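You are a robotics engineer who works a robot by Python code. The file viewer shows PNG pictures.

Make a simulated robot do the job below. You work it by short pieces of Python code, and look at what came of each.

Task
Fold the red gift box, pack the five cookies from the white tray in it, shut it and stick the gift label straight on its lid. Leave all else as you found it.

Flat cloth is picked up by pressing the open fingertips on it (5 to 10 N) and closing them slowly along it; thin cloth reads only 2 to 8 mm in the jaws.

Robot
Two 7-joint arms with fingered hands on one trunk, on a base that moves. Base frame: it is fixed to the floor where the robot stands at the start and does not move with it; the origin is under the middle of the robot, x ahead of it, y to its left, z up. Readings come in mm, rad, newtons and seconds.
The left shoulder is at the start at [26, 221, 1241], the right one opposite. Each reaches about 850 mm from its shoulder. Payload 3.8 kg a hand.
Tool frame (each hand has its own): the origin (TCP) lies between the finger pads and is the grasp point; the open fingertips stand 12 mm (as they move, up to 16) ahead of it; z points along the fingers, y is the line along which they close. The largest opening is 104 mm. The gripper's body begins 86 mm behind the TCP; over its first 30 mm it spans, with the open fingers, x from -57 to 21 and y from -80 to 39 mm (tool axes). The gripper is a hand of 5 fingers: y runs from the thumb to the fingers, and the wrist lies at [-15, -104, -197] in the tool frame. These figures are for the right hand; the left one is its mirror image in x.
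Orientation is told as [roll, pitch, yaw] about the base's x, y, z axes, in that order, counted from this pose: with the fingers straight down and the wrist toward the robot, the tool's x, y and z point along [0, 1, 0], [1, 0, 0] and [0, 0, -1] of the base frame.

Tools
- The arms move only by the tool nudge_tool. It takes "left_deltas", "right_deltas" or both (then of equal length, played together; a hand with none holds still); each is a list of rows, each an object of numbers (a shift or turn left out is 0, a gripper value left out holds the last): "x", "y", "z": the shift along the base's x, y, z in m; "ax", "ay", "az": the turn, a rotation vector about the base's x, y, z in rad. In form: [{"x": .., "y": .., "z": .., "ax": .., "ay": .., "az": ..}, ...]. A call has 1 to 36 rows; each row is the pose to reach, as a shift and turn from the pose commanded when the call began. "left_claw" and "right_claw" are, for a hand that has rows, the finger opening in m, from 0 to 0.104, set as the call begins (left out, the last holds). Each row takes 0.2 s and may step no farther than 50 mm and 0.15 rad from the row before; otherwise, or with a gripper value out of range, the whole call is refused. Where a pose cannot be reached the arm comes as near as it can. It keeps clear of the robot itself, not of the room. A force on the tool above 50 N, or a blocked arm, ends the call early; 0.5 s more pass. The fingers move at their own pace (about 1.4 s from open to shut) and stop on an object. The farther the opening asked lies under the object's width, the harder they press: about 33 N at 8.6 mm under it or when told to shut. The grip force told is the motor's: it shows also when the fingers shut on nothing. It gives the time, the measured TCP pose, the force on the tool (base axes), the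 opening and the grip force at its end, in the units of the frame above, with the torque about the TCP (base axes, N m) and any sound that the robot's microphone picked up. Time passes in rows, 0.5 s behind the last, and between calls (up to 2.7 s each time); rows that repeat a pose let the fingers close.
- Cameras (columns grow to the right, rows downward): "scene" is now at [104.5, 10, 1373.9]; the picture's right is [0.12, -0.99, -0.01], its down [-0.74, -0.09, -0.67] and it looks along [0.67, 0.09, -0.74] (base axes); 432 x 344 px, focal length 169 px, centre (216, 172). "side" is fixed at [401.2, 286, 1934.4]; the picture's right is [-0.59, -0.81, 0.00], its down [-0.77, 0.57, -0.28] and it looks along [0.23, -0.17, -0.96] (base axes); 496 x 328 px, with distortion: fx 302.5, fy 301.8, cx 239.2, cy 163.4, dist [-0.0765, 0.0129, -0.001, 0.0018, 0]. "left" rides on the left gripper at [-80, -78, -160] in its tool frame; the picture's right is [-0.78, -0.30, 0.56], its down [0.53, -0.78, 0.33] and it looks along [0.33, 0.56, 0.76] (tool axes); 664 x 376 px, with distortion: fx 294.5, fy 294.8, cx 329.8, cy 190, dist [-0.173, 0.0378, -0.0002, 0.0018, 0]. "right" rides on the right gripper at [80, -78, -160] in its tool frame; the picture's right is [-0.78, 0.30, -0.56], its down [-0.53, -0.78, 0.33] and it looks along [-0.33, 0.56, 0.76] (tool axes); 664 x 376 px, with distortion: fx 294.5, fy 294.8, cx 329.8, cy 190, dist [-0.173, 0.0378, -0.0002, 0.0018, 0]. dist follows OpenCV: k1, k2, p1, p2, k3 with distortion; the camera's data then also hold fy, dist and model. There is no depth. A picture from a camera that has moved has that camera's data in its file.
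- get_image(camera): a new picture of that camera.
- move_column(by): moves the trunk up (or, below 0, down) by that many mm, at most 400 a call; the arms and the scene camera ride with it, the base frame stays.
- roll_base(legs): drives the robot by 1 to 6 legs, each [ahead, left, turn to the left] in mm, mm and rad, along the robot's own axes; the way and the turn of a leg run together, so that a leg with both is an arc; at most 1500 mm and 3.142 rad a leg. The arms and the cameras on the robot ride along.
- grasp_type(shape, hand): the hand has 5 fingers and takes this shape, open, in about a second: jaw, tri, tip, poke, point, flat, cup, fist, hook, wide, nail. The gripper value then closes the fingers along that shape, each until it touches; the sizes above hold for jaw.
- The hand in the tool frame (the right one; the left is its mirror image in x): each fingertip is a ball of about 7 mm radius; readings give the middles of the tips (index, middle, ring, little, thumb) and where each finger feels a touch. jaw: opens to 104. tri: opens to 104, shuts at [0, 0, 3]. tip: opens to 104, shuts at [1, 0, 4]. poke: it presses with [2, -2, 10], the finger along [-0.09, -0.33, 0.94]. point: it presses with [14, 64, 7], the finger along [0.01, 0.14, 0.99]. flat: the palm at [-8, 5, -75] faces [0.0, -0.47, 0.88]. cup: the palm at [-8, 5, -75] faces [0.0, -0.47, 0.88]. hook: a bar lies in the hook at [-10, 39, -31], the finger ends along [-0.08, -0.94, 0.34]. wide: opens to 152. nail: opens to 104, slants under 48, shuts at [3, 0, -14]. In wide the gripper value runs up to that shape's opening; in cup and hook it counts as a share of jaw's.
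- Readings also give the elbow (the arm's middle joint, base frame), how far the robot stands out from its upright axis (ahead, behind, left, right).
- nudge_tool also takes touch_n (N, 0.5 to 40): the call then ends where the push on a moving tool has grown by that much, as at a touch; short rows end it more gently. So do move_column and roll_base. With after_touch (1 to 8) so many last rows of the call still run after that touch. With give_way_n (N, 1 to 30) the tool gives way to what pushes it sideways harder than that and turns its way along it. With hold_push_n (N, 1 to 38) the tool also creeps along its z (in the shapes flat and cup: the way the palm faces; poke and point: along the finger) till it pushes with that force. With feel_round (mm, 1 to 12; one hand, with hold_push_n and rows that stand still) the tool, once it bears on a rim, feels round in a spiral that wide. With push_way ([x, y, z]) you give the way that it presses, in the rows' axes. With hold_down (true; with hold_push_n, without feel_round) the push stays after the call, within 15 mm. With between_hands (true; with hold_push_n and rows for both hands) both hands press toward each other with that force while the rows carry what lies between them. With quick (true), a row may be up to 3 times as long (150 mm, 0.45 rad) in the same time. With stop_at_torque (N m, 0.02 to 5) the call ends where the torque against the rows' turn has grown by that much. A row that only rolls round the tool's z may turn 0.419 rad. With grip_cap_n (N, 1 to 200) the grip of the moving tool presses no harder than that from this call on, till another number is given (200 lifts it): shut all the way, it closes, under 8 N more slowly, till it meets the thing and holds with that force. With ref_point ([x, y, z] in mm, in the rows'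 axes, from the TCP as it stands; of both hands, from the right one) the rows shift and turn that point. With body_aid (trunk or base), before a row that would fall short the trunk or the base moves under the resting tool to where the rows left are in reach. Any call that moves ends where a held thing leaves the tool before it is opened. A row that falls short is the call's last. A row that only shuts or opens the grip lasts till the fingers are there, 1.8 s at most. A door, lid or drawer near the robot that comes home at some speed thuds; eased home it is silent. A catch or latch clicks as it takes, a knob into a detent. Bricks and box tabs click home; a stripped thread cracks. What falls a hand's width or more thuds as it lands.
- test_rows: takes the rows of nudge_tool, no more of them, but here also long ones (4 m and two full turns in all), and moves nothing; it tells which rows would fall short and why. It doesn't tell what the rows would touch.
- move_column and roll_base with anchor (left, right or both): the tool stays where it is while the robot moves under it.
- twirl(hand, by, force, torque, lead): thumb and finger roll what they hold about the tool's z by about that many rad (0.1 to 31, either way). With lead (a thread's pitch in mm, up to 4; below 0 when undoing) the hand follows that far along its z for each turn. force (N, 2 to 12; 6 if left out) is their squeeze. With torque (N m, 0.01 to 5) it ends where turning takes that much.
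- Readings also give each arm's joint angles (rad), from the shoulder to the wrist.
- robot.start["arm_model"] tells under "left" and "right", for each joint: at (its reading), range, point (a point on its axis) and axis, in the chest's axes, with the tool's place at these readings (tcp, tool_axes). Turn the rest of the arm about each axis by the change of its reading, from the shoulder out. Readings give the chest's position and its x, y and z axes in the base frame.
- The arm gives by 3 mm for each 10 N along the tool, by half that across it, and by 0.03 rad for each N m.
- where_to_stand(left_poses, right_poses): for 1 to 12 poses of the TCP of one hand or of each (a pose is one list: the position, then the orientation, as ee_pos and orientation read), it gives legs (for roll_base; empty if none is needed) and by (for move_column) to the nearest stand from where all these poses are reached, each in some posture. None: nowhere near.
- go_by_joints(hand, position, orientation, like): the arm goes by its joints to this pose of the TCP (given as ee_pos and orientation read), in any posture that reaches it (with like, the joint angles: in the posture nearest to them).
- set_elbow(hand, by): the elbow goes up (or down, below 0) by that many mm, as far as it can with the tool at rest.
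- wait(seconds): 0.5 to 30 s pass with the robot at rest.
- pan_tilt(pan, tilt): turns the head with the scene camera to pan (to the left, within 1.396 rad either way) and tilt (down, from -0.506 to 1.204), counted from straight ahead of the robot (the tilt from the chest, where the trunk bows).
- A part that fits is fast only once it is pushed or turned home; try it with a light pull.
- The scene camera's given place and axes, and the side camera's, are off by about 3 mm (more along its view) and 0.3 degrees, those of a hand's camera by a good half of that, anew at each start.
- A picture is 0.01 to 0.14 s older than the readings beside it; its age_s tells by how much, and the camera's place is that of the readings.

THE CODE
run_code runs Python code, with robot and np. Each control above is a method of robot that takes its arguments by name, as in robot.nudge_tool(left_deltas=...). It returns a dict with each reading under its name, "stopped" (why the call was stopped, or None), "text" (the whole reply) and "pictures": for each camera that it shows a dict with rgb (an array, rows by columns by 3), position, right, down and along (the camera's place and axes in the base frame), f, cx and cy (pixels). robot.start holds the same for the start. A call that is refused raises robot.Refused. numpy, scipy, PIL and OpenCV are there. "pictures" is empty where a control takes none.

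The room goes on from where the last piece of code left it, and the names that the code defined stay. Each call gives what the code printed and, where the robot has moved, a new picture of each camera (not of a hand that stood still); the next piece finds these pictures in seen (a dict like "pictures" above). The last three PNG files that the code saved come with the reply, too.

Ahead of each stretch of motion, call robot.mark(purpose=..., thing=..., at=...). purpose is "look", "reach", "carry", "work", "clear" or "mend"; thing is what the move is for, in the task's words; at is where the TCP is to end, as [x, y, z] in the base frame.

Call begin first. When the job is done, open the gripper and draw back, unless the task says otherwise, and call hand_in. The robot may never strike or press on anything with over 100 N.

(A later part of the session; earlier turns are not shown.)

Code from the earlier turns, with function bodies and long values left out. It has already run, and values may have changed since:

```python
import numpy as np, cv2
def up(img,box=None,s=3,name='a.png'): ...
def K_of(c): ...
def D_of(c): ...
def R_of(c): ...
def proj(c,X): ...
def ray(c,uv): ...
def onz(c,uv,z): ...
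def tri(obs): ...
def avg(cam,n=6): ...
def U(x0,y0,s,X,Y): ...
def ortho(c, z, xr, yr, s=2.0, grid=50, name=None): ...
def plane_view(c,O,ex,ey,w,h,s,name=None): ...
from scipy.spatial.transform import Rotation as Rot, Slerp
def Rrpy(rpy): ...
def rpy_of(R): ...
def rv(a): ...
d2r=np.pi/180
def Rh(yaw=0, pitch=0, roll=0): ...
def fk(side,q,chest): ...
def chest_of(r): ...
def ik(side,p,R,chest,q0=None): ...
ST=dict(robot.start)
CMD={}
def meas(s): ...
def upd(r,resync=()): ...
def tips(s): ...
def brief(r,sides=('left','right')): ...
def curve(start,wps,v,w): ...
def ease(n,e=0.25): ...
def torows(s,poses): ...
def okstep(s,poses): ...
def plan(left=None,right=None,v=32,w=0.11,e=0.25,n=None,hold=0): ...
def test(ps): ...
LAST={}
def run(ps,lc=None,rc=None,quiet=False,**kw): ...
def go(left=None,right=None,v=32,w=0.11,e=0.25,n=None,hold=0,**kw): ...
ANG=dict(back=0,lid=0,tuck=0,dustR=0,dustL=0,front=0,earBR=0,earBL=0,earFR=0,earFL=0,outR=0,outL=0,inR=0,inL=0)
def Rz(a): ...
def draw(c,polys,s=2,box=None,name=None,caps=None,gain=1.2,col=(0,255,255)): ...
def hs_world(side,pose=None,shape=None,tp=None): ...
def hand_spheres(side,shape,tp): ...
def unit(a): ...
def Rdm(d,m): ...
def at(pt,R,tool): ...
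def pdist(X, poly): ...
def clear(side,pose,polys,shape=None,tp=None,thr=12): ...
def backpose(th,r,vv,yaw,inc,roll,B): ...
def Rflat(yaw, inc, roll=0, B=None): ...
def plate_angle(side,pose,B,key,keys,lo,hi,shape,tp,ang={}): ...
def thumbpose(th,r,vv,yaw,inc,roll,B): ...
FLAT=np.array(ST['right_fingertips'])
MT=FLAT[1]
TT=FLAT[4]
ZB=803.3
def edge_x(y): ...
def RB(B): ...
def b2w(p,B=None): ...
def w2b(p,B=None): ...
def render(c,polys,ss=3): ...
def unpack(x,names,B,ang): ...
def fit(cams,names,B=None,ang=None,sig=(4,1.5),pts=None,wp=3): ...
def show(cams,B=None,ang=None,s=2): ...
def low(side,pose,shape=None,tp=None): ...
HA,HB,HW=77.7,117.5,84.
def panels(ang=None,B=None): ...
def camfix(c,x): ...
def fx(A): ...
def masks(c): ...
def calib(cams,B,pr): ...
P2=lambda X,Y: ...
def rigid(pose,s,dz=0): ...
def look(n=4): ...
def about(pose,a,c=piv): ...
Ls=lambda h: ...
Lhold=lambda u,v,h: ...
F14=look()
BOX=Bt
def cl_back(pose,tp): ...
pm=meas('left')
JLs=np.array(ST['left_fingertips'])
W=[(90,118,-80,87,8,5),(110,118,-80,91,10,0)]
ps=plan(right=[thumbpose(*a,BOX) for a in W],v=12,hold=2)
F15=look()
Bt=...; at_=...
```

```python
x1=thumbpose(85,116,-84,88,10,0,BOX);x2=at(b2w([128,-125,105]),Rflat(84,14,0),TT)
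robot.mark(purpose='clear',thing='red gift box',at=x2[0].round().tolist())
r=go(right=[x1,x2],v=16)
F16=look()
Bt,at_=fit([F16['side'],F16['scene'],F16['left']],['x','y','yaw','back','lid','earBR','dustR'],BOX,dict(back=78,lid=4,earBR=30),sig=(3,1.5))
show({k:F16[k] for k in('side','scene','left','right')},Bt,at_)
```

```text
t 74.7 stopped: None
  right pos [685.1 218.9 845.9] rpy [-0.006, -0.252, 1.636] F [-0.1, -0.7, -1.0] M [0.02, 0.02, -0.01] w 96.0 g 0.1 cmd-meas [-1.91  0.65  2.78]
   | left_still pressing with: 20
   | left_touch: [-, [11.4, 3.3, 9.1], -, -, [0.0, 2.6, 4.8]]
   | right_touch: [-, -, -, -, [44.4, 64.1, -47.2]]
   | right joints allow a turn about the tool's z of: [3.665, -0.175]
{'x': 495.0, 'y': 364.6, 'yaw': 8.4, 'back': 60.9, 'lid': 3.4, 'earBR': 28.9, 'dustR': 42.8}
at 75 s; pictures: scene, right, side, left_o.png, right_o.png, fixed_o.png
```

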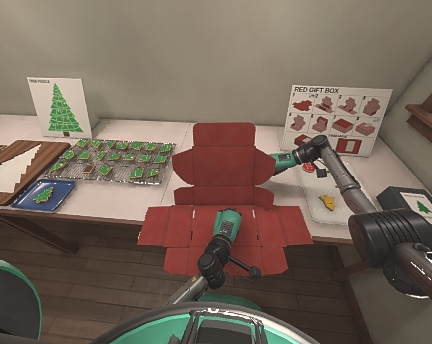

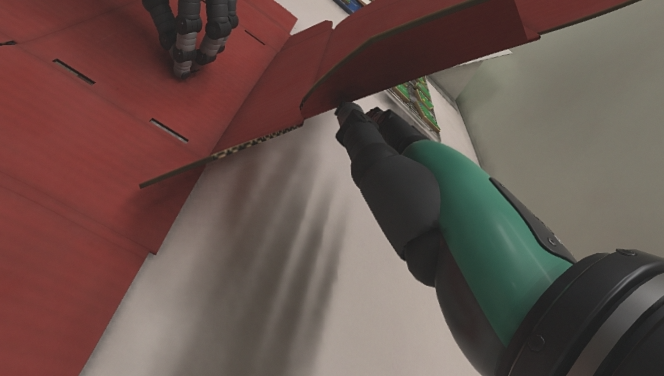

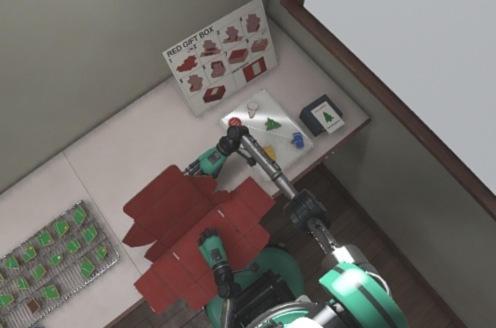

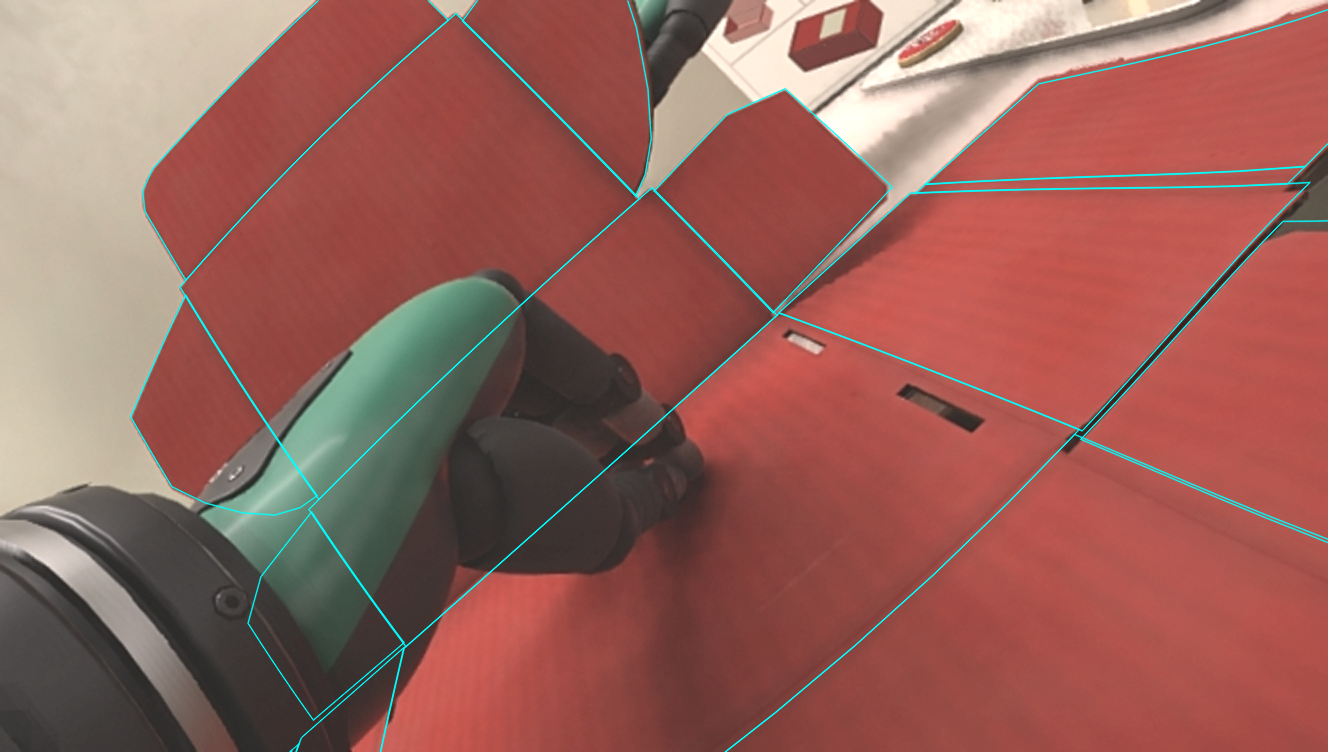

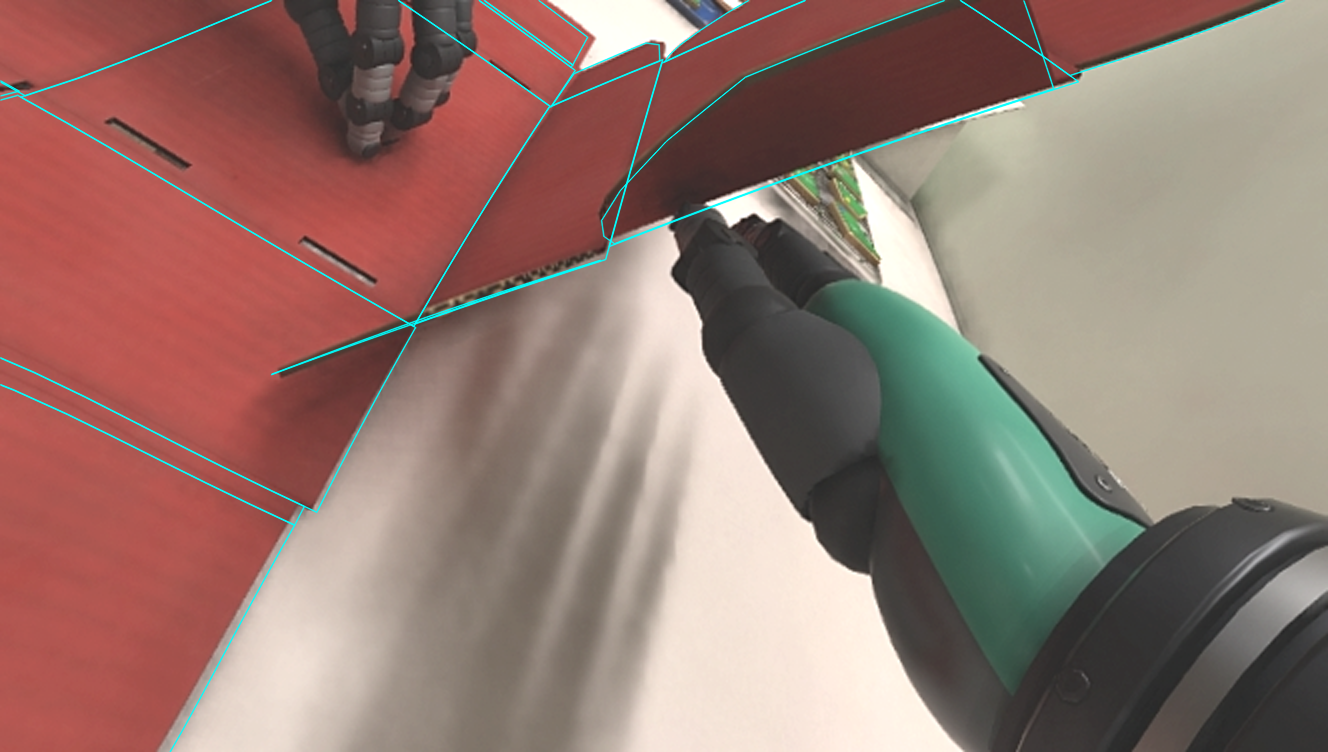

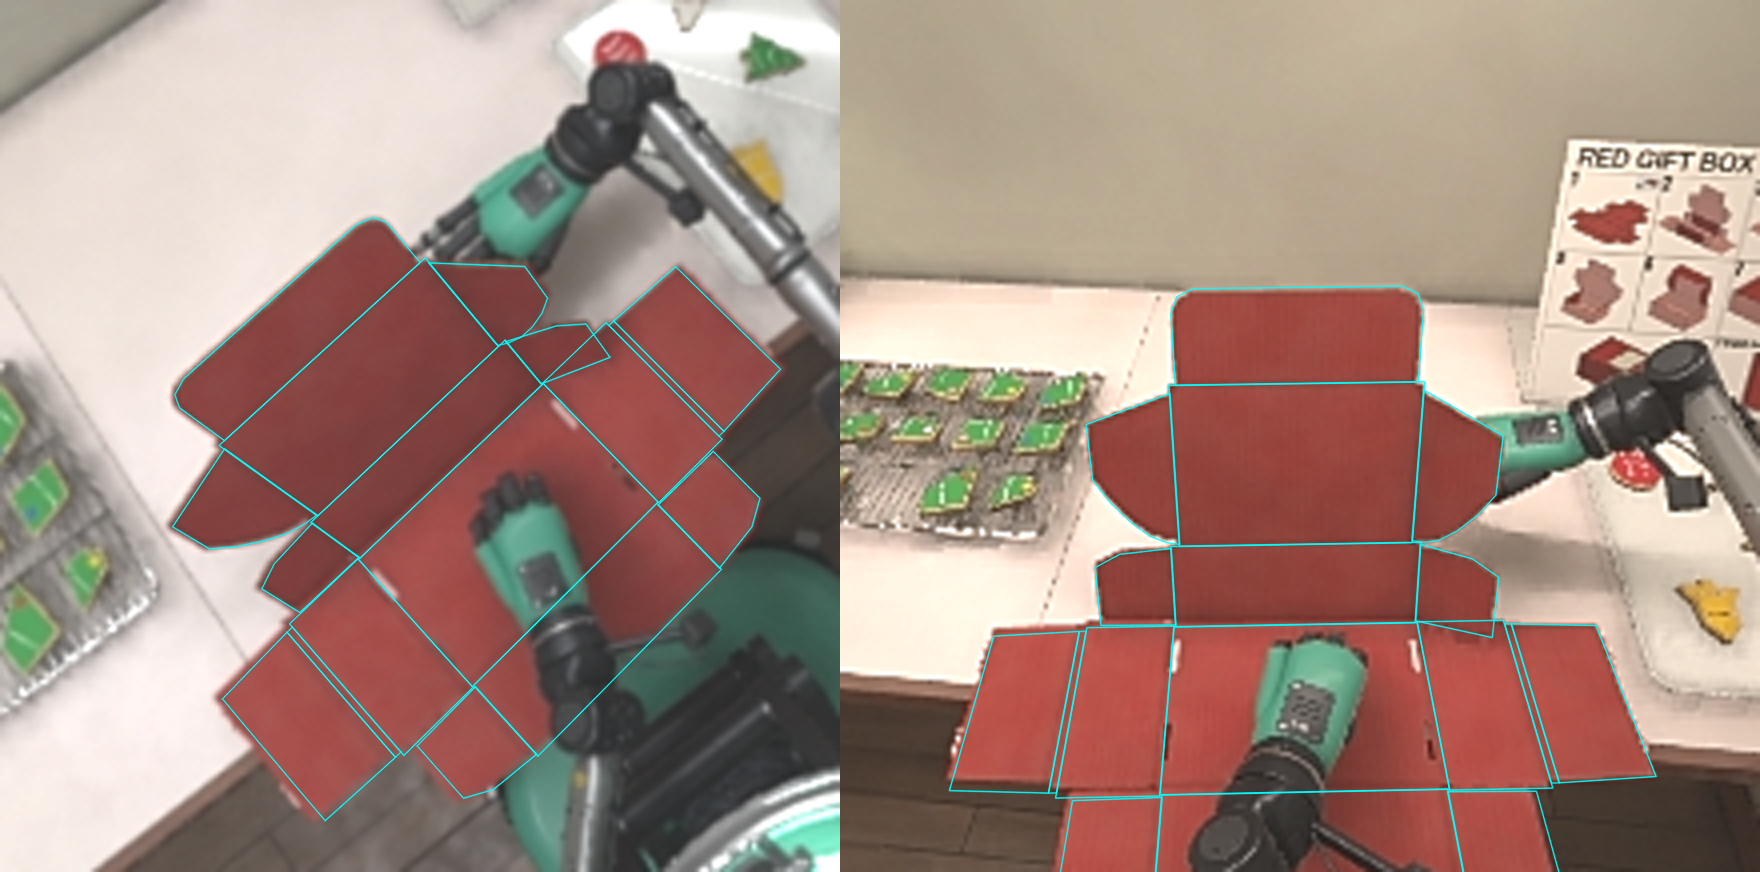

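```python
BOX=Bt;ANG.update(back=57,lid=2,earBR=28,dustR=43)
def tilted(B,deg):
    e=np.array([468.,330,ZB-1]);ax=unit([-0.031,1,0]);Q=rv(-ax*deg*d2r)
    Rn=Q@RB(B);y,p,r_=Rot.from_matrix(Rn).as_euler('ZYX')
    return dict(c=e+Q@(B['c']-e),yaw=y,pitch=p,roll=r_)
def wallpt(th,r,n,vv,B): t=th*d2r;return b2w([HA+r*np.cos(t)-n*np.sin(t),vv,r*np.sin(t)+n*np.cos(t)],B)
B9=tilted(BOX,8)
Re=Rflat(32,26,0)
p,R=CMD['right']
pre=at(wallpt(57,45,52,-168,B9),Re,MT)
wr=[(p+[12,-85,-4],R),at(b2w([105,-228,85]),Rflat(68,20),MT),at(b2w([55,-215,72]),Rflat(45,24),MT),pre]
Rs=Rh(-33,20);JLs=np.array([[-6.5,7.6,5],[10.9,4.5,4.6],[27.6,3.2,0],[43,3,-12],[1.4,2,1.2]])
Ls=lambda h:at([460.5,330,ZB+7.3+h],Rs,JLs[1])
pL=meas('left')
print(Ls(0)[0]+JLs@Rs.T)
CMD['left']=(pL[0]+[0,0,-3],pL[1])
ps=plan(right=wr,v=24)
print([clear('right',x,panels(),thr=8) for x in ps['right']])
push=[at(wallpt(55,45,n,-165,B9),Re,MT) for n in(35,10,-24)]
for x,ea in zip(push,(28,0,-30)): print(low('right',x),clear('right',x,panels(dict(earBR=ea,back=55),B9),thr=10))
XL,rl=hs_world('left',Ls(0))
for x in(pre,push[-1]):
    X,rr=hs_world('right',x);print((np.linalg.norm(X[:,None]-XL[None],axis=2)-rr[:,None]-rl[None]).min())
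test({'left':[Ls(10),Ls(-4),Ls(-4),Ls(-4),Ls(-4)],'right':[wr[1],wr[2],pre,push[1],push[2]]})
```

```text
[[453.58 313.75 811.28]
 [460.5  330.   810.6 ]
 [467.25 345.53 814.48]
 [472.04 360.78 825.69]
 [452.38 323.95 812.94]]
[{'lid': (7.1, 6), 'dustR': (5.1, 69)}, {}, {}, {}, {}, {}, {}, {}, {}, {}, {}, {}, {}, {}, {}, {}, {}, {}, {}]
(np.float64(68.7), 24, np.float64(203.1)) {'earBR': (0.4, 24)}
(np.float64(57.3), 24, np.float64(191.8)) {'earBR': (0.2, 39)}
(np.float64(41.8), 24, np.float64(176.3)) {'earBR': (-2.7, 24)}
98.27461316689542
115.62885821214135
rows 5
every row is in reach
left fingertips at the last pose, as now bent (base frame): [[454.0, 315.0, 799.0], [461.0, 331.0, 799.0], [467.0, 346.0, 802.0], [472.0, 362.0, 813.0], [453.0, 324.0, 802.0]]
right fingertips at the last pose, as now bent (base frame): [[614.0, 229.0, 854.0], [635.0, 219.0, 849.0], [644.0, 196.0, 853.0], [642.0, 165.0, 864.0], [567.0, 221.0, 874.0]]
at 75 s; pictures: scene, side
```

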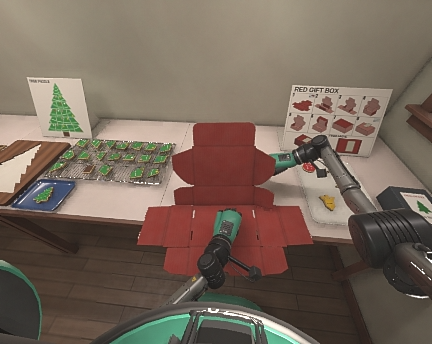

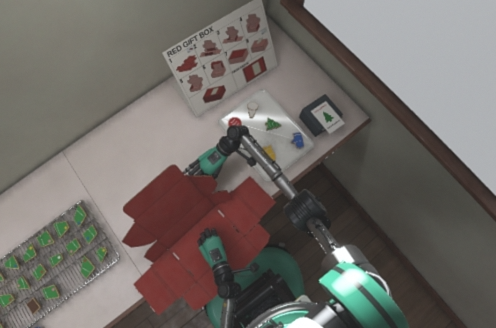

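```python
CMD['left']=meas('left');pL=CMD['left']
ps=plan(right=wr,left=[(pL[0]+[-2,0,9],pL[1],6),Ls(9),Ls(2)],v=24)
ps['left']+=[Ls(-1),Ls(-3),Ls(-4.5),Ls(-4.5),Ls(-4.5)];ps['right']+=[pre]*5
robot.mark(purpose='mend',thing='red gift box',at=pre[0].round().tolist())
r=run(ps);print(tips('left'))
F17=look()
Bt,at_=fit([F17['side'],F17['scene'],F17['left']],['x','y','z','yaw','pitch','roll','back','lid','earBR'],B9,sig=(3,1.5))
show({k:F17[k] for k in('side','scene','left','right')},Bt,at_)
```

```text
t 76.2 stopped: None
  left pos [509.9 329.9 812.1] rpy [0.0, -0.563, -0.21] F [1.8, -0.4, 8.0] M [0.02, -0.06, 0.0] w 0.2 g 5.4 cmd-meas [-60.2   -5.88  -3.22]
  right pos [695.  149.3 844.8] rpy [-0.008, -0.246, 1.635] F [0.0, -0.5, -1.0] M [-0.03, 0.0, -0.02] w 0.0 g 0.2 cmd-meas [-214.4    -3.73   15.72]
   | right hand out of reach, approached as far as the arm can: row 5 (row 5: the arm is stretched; short by 10.0 mm and 0.0 rad)
   | left joints allow a turn about the tool's z of: [2.094, -0.175]
   | right joints allow a turn about the tool's z of: [0.0, 0.0]
[[517.67 321.7  811.59]
 [517.29 339.26 810.11]
 [518.23 356.04 813.45]
 [514.01 372.48 822.99]
 [511.58 330.56 812.34]]
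{'x': 496.5, 'y': 368.4, 'z': 801.7, 'yaw': 7.3, 'pitch': 0.2, 'roll': -0.8, 'back': 34.8, 'lid': 2.9, 'earBR': 27.1}
at 76 s; pictures: scene, right, side, left_o.png, right_o.png, fixed_o.png
```

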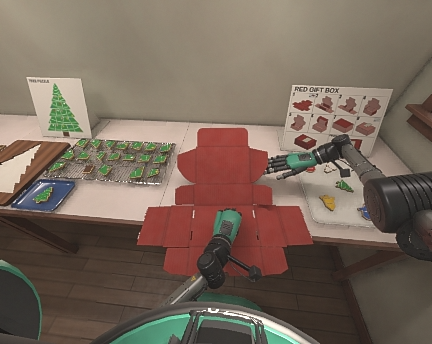

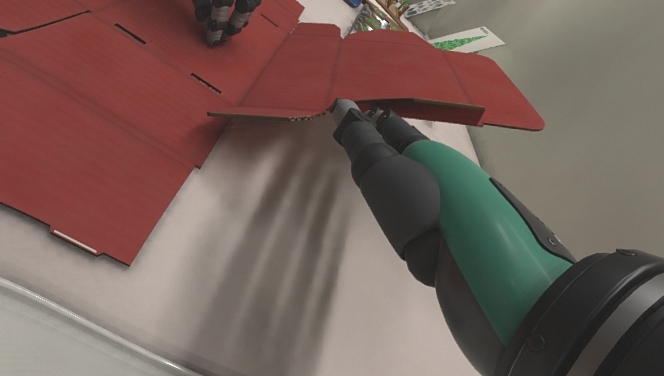

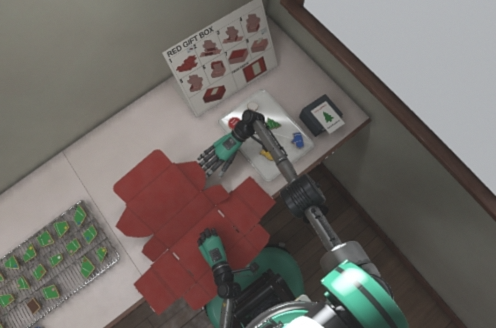

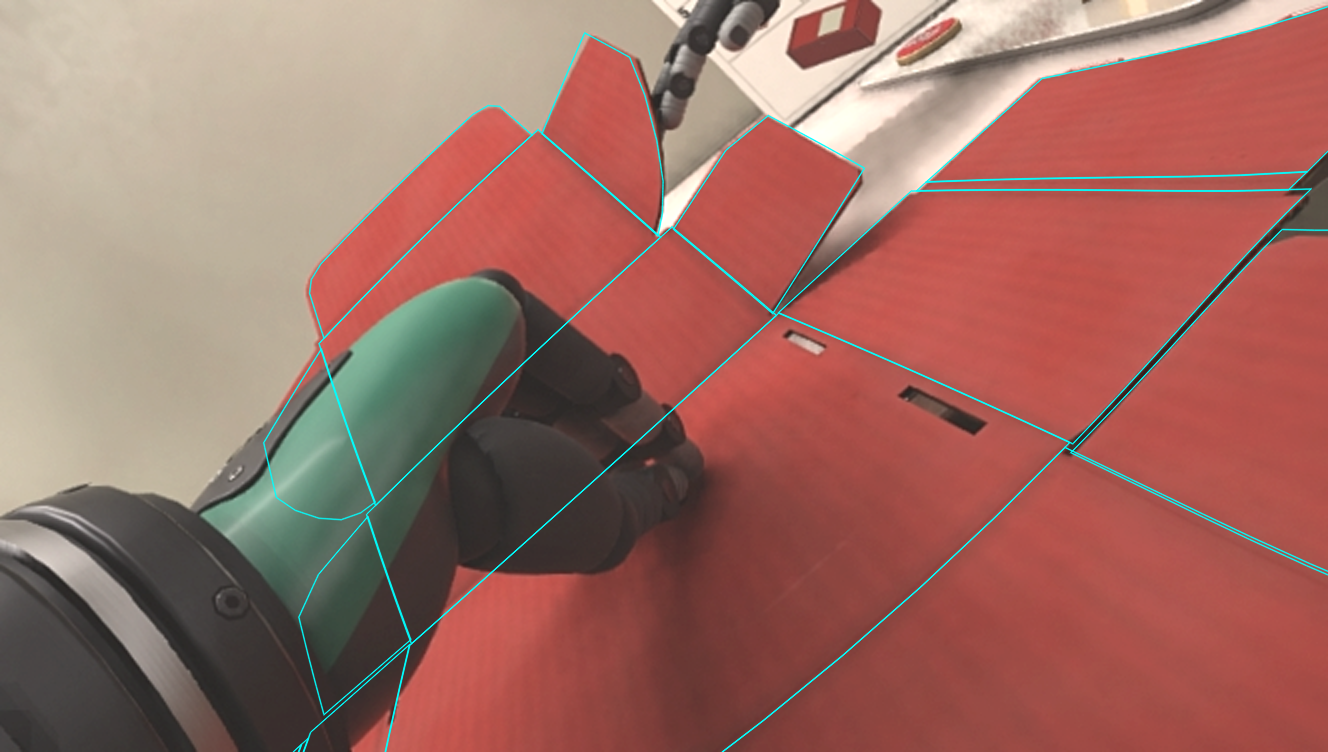

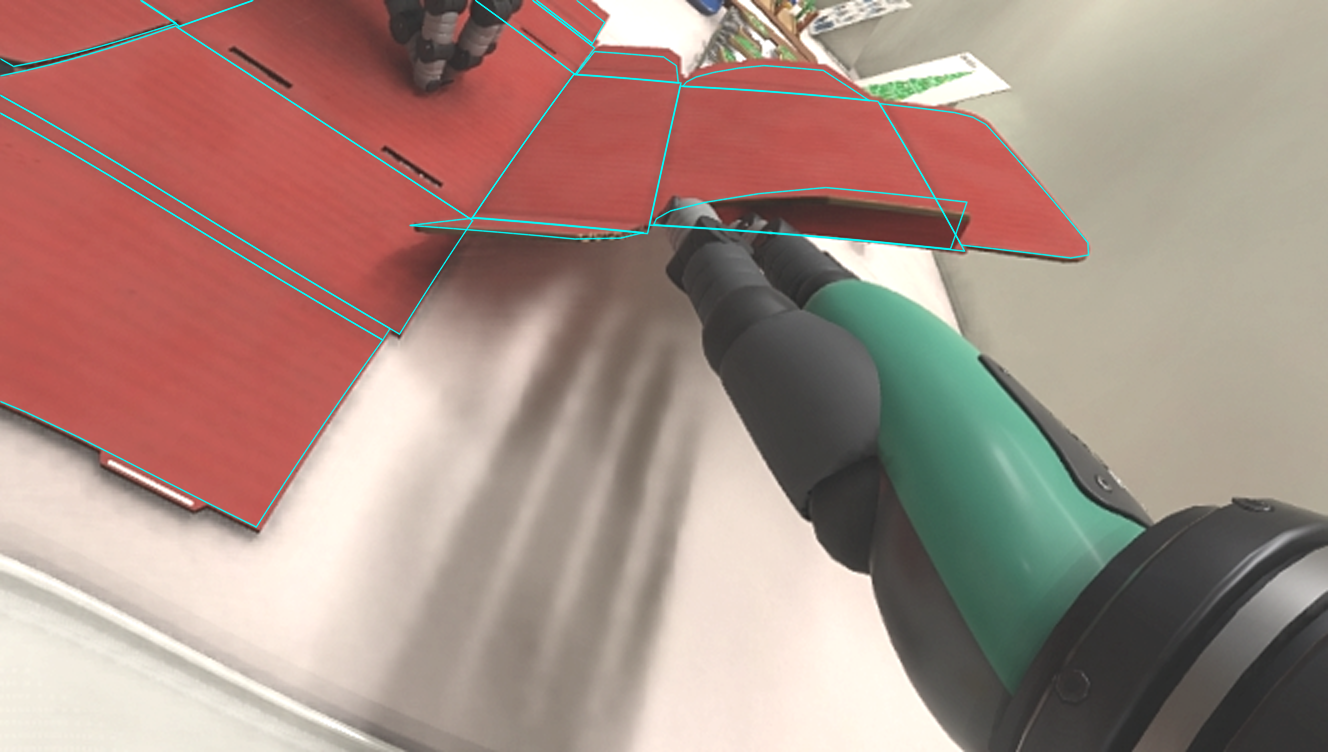

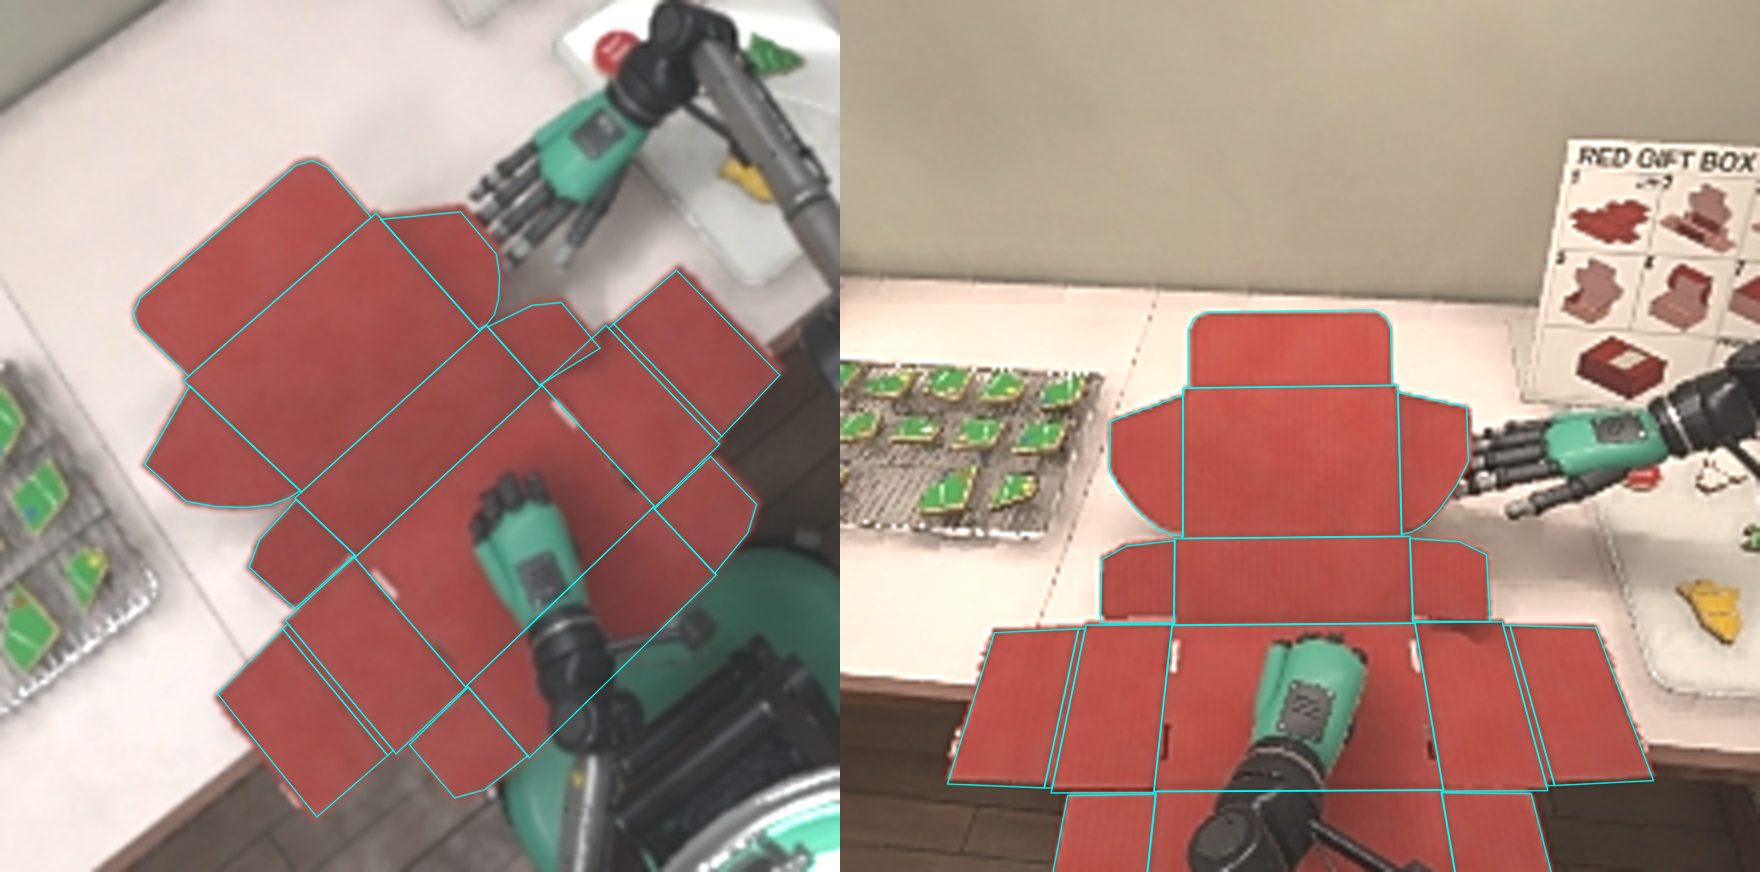

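```python
def run(ps,lc=None,rc=None,quiet=False,check=True,**kw):
    n=len(next(iter(ps.values())))
    k=int(np.ceil(n/36));m=int(np.ceil(n/k))
    for i in range(0,n,m):
        a={s+'_deltas':torows(s,p[i:i+m]) for s,p in ps.items()}
        if check:
            t=robot.test_rows(**a)['text']
            if not t.startswith('every'): raise RuntimeError(t[:400])
        if lc is not None: a['left_claw']=lc/1000
        if rc is not None: a['right_claw']=rc/1000
        r=robot.nudge_tool(**a,**kw);upd(r)
        bad=bool(r['stopped']) or 'out of reach' in r['text']
        for s in ps:
            if bad or 'hold_push_n' in kw or 'give_way_n' in kw: CMD[s]=meas(s)
            else: CMD[s]=ps[s][i:i+m][-1]
        LAST.update(r['pictures'])
        if bad: brief(r,list(ps));raise RuntimeError('stopped') if not('touch_n' in kw) else StopTouch()
    if not quiet: brief(r,list(ps))
    return r
class StopTouch(Exception): pass
def touch(ps,**kw):
    try: run(ps,**kw);return False
    except StopTouch: return True
for s in('left','right'): CMD[s]=meas(s)
BOX=dict(c=np.array([495.5,365,ZB]),yaw=8.2*d2r);ANG.update(back=35,lid=2,earBR=27,dustR=42)
FLATL=FLAT*[-1,1,1];ML=FLATL[1]
Rlf=Rflat(-22,14,0)
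Lf=lambda u,v,h,R=Rlf:at(b2w([u,v,7.5+h]),R,ML)
print(w2b(Lf(48,-5,0)[0]+FLATL@Rlf.T),low('left',Lf(48,-5,0),'flat',FLATL))
for t in(130,138,145,150,155): print(t,clear('left',Lf(48,-5,0),{k:v for k,v in panels(dict(back=t,earBR=5)).items() if k in('back','lid','tuck','dustL','dustR','earBR')},'flat',FLATL,25))
W=[(30,70,-72,68,6,14),(52,70,-70,74,4,14),(72,70,-68,82,6,8),(92,70,-66,88,10,2),(115,70,-66,90,14,-3),(138,70,-66,90,18,-8)]
q=ST['right_joint angles']
for a in W:
    x=thumbpose(*a,BOX);q,e,mg=ik('right',*x,chest_of(ST),q);pa=plate_angle('right',x,BOX,'back',['back','lid'],0,160,'flat',FLAT)
    P_=panels(dict(back=pa[0],earBR=27 if a[0]<120 else 5));print(a[0],round(mg,2),low('right',x)[0],pa,clear('right',x,{k:P_[k] for k in('earBR','dustR','lid')},thr=20))
test({'left':[Lf(48,-5,20)]+[Lf(48,-5,-8)]*5,'right':[thumbpose(*a,BOX) for a in W]})
print(w2b(tips('right')))
```

```text
[[ 28.73 -19.54   6.44]
 [ 48.    -5.     7.5 ]
 [ 46.77  20.52   9.45]
 [ 31.92  49.81  13.96]
 [-21.79 -30.4   22.81]] (np.float64(0.6), 9, None)
130 {'back': (10.1, 39), 'lid': (23.0, 33)}
138 {'back': (6.2, 39), 'lid': (11.5, 48)}
145 {'back': (0.6, 33), 'lid': (1.3, 48), 'tuck': (-7.3, 73), 'dustL': (16.1, 72)}
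150 {'back': (-6.0, 48), 'lid': (-14.5, 71), 'tuck': (-32.3, 73), 'dustL': (2.4, 71)}
155 {'back': (-8.7, 36), 'lid': (-32.5, 71), 'tuck': (-35.5, 71), 'dustL': (-3.9, 71)}
30 0.68 20.2 (np.float64(43.0), 'back', 10, array([ 151., -123.,   46.])) {'earBR': (1.0, 10), 'dustR': (5.5, 10), 'lid': (5.0, 10)}
52 0.72 41.1 (np.float64(57.0), 'back', 63, array([ 126., -112.,   51.])) {'earBR': (0.1, 63), 'dustR': (4.2, 10), 'lid': (3.9, 10)}
72 0.74 55.6 (np.float64(72.0), 'back', 63, array([ 111., -110.,   66.])) {'earBR': (0.2, 63), 'dustR': (5.3, 63), 'lid': (3.8, 63)}
92 0.72 55.8 (np.float64(91.0), 'back', 69, array([ 84., -66.,  70.])) {'earBR': (4.7, 63), 'dustR': (7.0, 63), 'lid': (5.7, 65)}
115 0.73 44.5 (np.float64(114.0), 'back', 69, array([ 56., -66.,  67.])) {'earBR': (7.4, 63), 'dustR': (10.2, 63), 'lid': (6.9, 68)}
138 0.75 21.6 (np.float64(137.0), 'back', 69, array([ 31., -66.,  53.])) {'earBR': (8.7, 63), 'dustR': (12.8, 63), 'lid': (6.7, 69)}
rows 6
every row is in reach
left fingertips at the last pose, as now bent (base frame): [[452.0, 373.0, 752.0], [452.0, 391.0, 752.0], [454.0, 407.0, 756.0], [455.0, 423.0, 767.0], [448.0, 382.0, 755.0]]
right fingertips at the last pose, as now bent (base frame): [[555.0, 348.0, 837.0], [576.0, 361.0, 831.0], [599.0, 355.0, 831.0], [625.0, 333.0, 836.0], [533.0, 302.0, 856.0]]
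[[ 161.75 -154.87   88.67]
 [ 184.21 -145.26   86.96]
 [ 205.62 -155.78   88.33]
 [ 225.94 -181.69   95.32]
 [ 128.35 -195.66  100.96]]
at 76 s; pictures: scene, side
```

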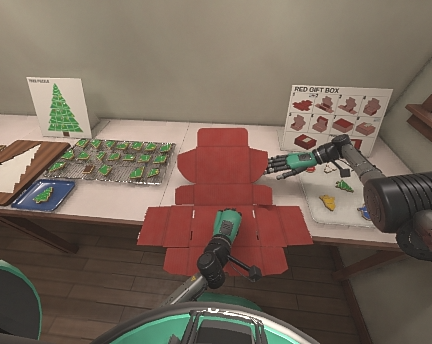

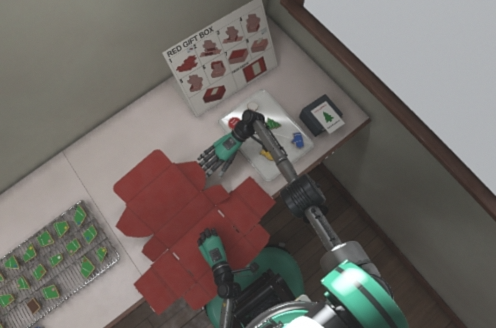

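```python
Rlf=Rflat(-22,12,0)
Lf=lambda u,v,h,R=Rlf:at(b2w([u,v,7.5+h]),R,ML)
Rins=thumbpose(19,72,-72,68,6,12,BOX)
wr=[at(b2w([182,-160,55]),Rflat(74,11,6),MT),at(b2w([190,-135,28]),Rflat(68,7,12),MT),Rins]
pL=CMD['left']
robot.mark(purpose='mend',thing='red gift box',at=Rins[0].round().tolist())
ps=plan(right=wr,left=[(pL[0]+[-12,2,14],pL[1]),(pL[0]+[-50,22,6],Rh(-14,20))],v=20)
print([(low('right',x)[0],clear('right',x,panels(),thr=4)) for x in ps['right']])
print([low('left',x)[0] for x in ps['left']])
r=run(ps)
r=upd(robot.grasp_type(shape='flat',hand='left'))
print(ST['left_fingertips'],w2b(tips('left')))
```

```text
[(np.float64(74.5), {}), (np.float64(64.6), {}), (np.float64(51.6), {}), (np.float64(36.2), {}), (np.float64(22.6), {}), (np.float64(17.3), {}), (np.float64(13.9), {}), (np.float64(11.2), {}), (np.float64(9.3), {}), (np.float64(8.2), {}), (np.float64(7.8), {}), (np.float64(7.7), {'back': (2.9, 10), 'earBR': (3.2, 10)})]
[np.float64(3.8), np.float64(8.0), np.float64(12.7), np.float64(15.0), np.float64(14.8), np.float64(14.5), np.float64(13.9), np.float64(12.9), np.float64(11.3), np.float64(9.2), np.float64(7.4), np.float64(5.9)]
t 79.8 stopped: None
  left pos [459.  350.5 816.5] rpy [0.002, -0.339, -0.25] F [-0.9, 0.0, -0.1] M [0.03, -0.02, -0.01] w 0.2 g 9.3 cmd-meas [0.9 1.4 1.6]
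  right pos [695.5 267.8 764.7] rpy [-0.224, -0.373, 1.436] F [0.3, 1.1, 0.3] M [0.0, 0.01, 0.02] w 0.0 g 0.1 cmd-meas [ 1.2   1.91 -1.27]
   | left joints allow a turn about the tool's z of: [5.411, -0.175]
   | right joints allow a turn about the tool's z of: [1.396, -0.349]
[[-11.0, 93.5, -20.6], [10.6, 99.9, -12.7], [32.7, 92.4, -17.8], [56.9, 68.9, -30.2], [-42.4, 55.5, -45.3]] [[ 32.81 -50.48  63.82]
 [ 49.09 -33.84  58.5 ]
 [ 49.46 -10.07  60.81]
 [ 34.45  22.36  64.69]
 [-19.9  -62.61  74.48]]
at 81 s; pictures: scene, right, left, side
```

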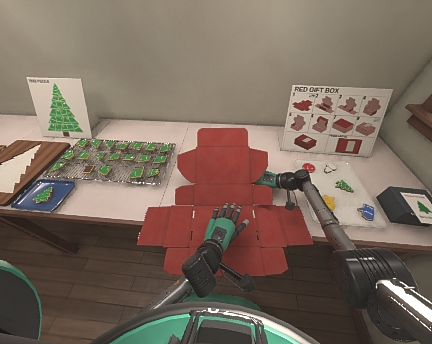

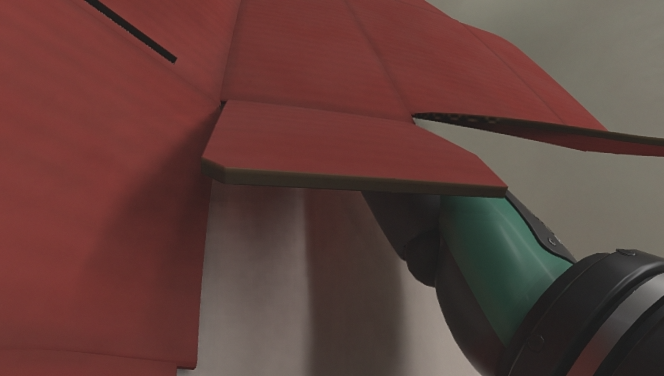

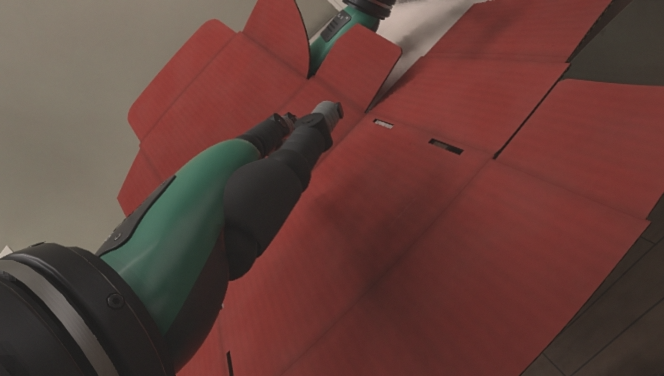

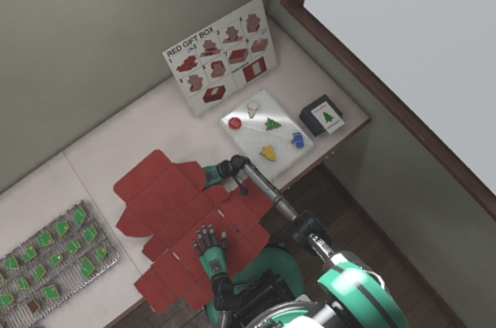

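```python
robot.mark(purpose='work',thing='red gift box',at=Lf(45,-18,0)[0].round().tolist())
r=go(left=[Lf(45,-18,1)],v=16,quiet=True)
r=run({'left':[Lf(45,-18,-2)]*5},hold_push_n=13,push_way=[0,0,-1],hold_down=True)
print(ST['left_fingertips'],w2b(tips('left')),low('left',meas('left')))
for t in(138,142,146,150): print(t,clear('left',meas('left'),{k:v for k,v in panels(dict(back=t,earBR=5)).items() if k in('back','lid','tuck','dustL','dustR','earBR')},thr=25))
```

```text
t 83.7 stopped: None
  left pos [445.9 367.2 755.2] rpy [-0.001, -0.31, -0.246] F [-1.3, -0.1, 11.8] M [-0.17, -1.02, -0.05] w 0.0 g 0.0 cmd-meas [0. 0. 0.]
   | left_mean force: [-1.94, 0.45, 8.58]
   | left_still pressing with: 13
   | left_touch: [[-12.4, 96.1, -21.5], [11.0, 106.6, -17.0], [33.1, 96.9, -21.0], -, -]
   | right_mean force: [0.16, 0.14, -0.14]
   | left joints allow a turn about the tool's z of: [5.236, -0.175]
[[-12.5, 97.1, -24.7], [11.4, 108.5, -22.3], [33.9, 97.5, -25.3], [53.7, 76.2, -36.0], [-40.9, 55.5, -46.8]] [[ 25.07 -34.51   5.06]
 [ 44.87 -16.8    6.23]
 [ 42.87   8.34   5.7 ]
 [ 28.6   35.6    9.38]
 [-28.6  -43.18  13.44]] (np.float64(-0.7), 9, None)
138 {'back': (9.8, 24), 'lid': (21.4, 33)}
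142 {'back': (7.8, 24), 'lid': (15.9, 33)}
146 {'back': (5.7, 24), 'lid': (10.5, 33), 'tuck': (11.5, 73)}
150 {'back': (3.4, 33), 'lid': (5.0, 48), 'tuck': (-8.4, 73), 'dustL': (21.2, 72)}
at 84 s; pictures: scene, left, side
```

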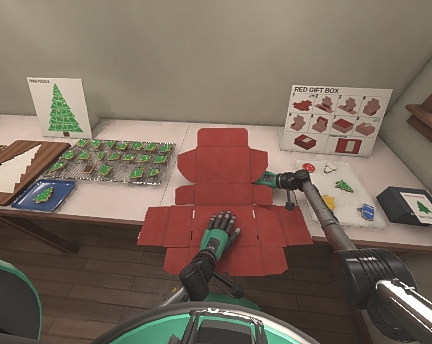

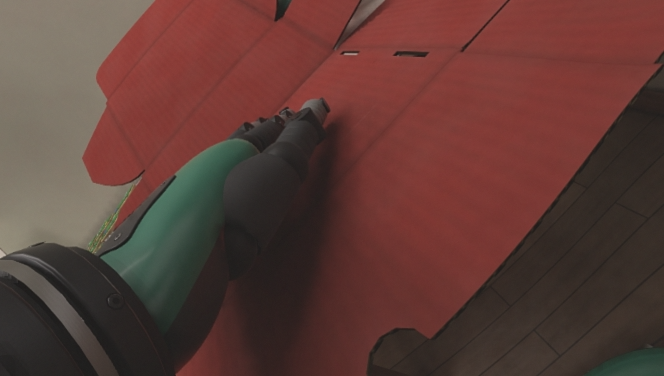

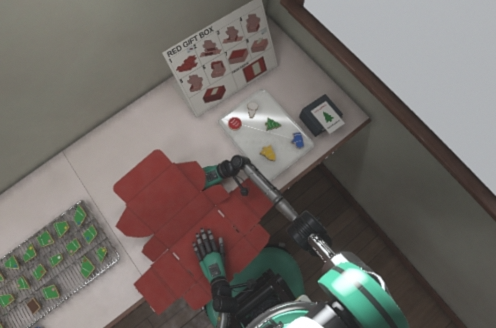

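```python
W=[(45,70,-70,73,4,14),(72,70,-68,82,6,8),(92,70,-66,88,10,2)]
robot.mark(purpose='work',thing='red gift box',at=thumbpose(124,70,-66,90,15,-4,BOX)[0].round().tolist())
r=go(right=[thumbpose(*a,BOX) for a in W],v=14,quiet=True)
st=touch(plan(right=[thumbpose(a,70,-66,90,i,ro,BOX) for a,i,ro in((108,12,-1),(124,15,-4))],v=6,hold=2),touch_n=13)
print(ST['left_ee_pos'],ST['left_ft_force'],w2b(tips('right')))
F18=look()
show({k:F18[k] for k in('side','scene','left','right')},BOX,dict(back=115))
```

```text
t 88.2 stopped: stopped in row 8 (right hand): the force on the tool changed by as much as was asked; the commanded pose now lies on the row's line, as far along as the tool got
  right pos [604.1 270.5 815.8] rpy [0.077, -0.268, 1.655] F [7.7, 1.7, 2.2] M [0.01, 0.55, -0.43] w 0.0 g 0.1 cmd-meas [0. 0. 0.]
   | left_still pressing with: 13
   | left_touch: [[-12.1, 94.2, -17.6], [10.5, 104.5, -14.6], [32.7, 95.5, -18.2], -, -]
   | right_touch: [-, -, -, -, [45.5, 57.9, -37.5]]
   | right joints allow a turn about the tool's z of: [2.443, -0.873]
   | stopped in row 8 (right hand): the force on the tool changed by as much as was asked; the commanded pose now lies on the row's line, as far along as the tool got
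[445.2, 366.8, 757.2] [-6.9, -0.6, 13.4] [[ 89.38 -23.49  62.44]
 [111.23 -12.88  59.22]
 [133.09 -22.51  58.58]
 [154.93 -47.71  63.16]
 [ 60.73 -65.86  74.19]]
at 88 s; pictures: scene, right, left, side, left_o.png, right_o.png, fixed_o.png
```

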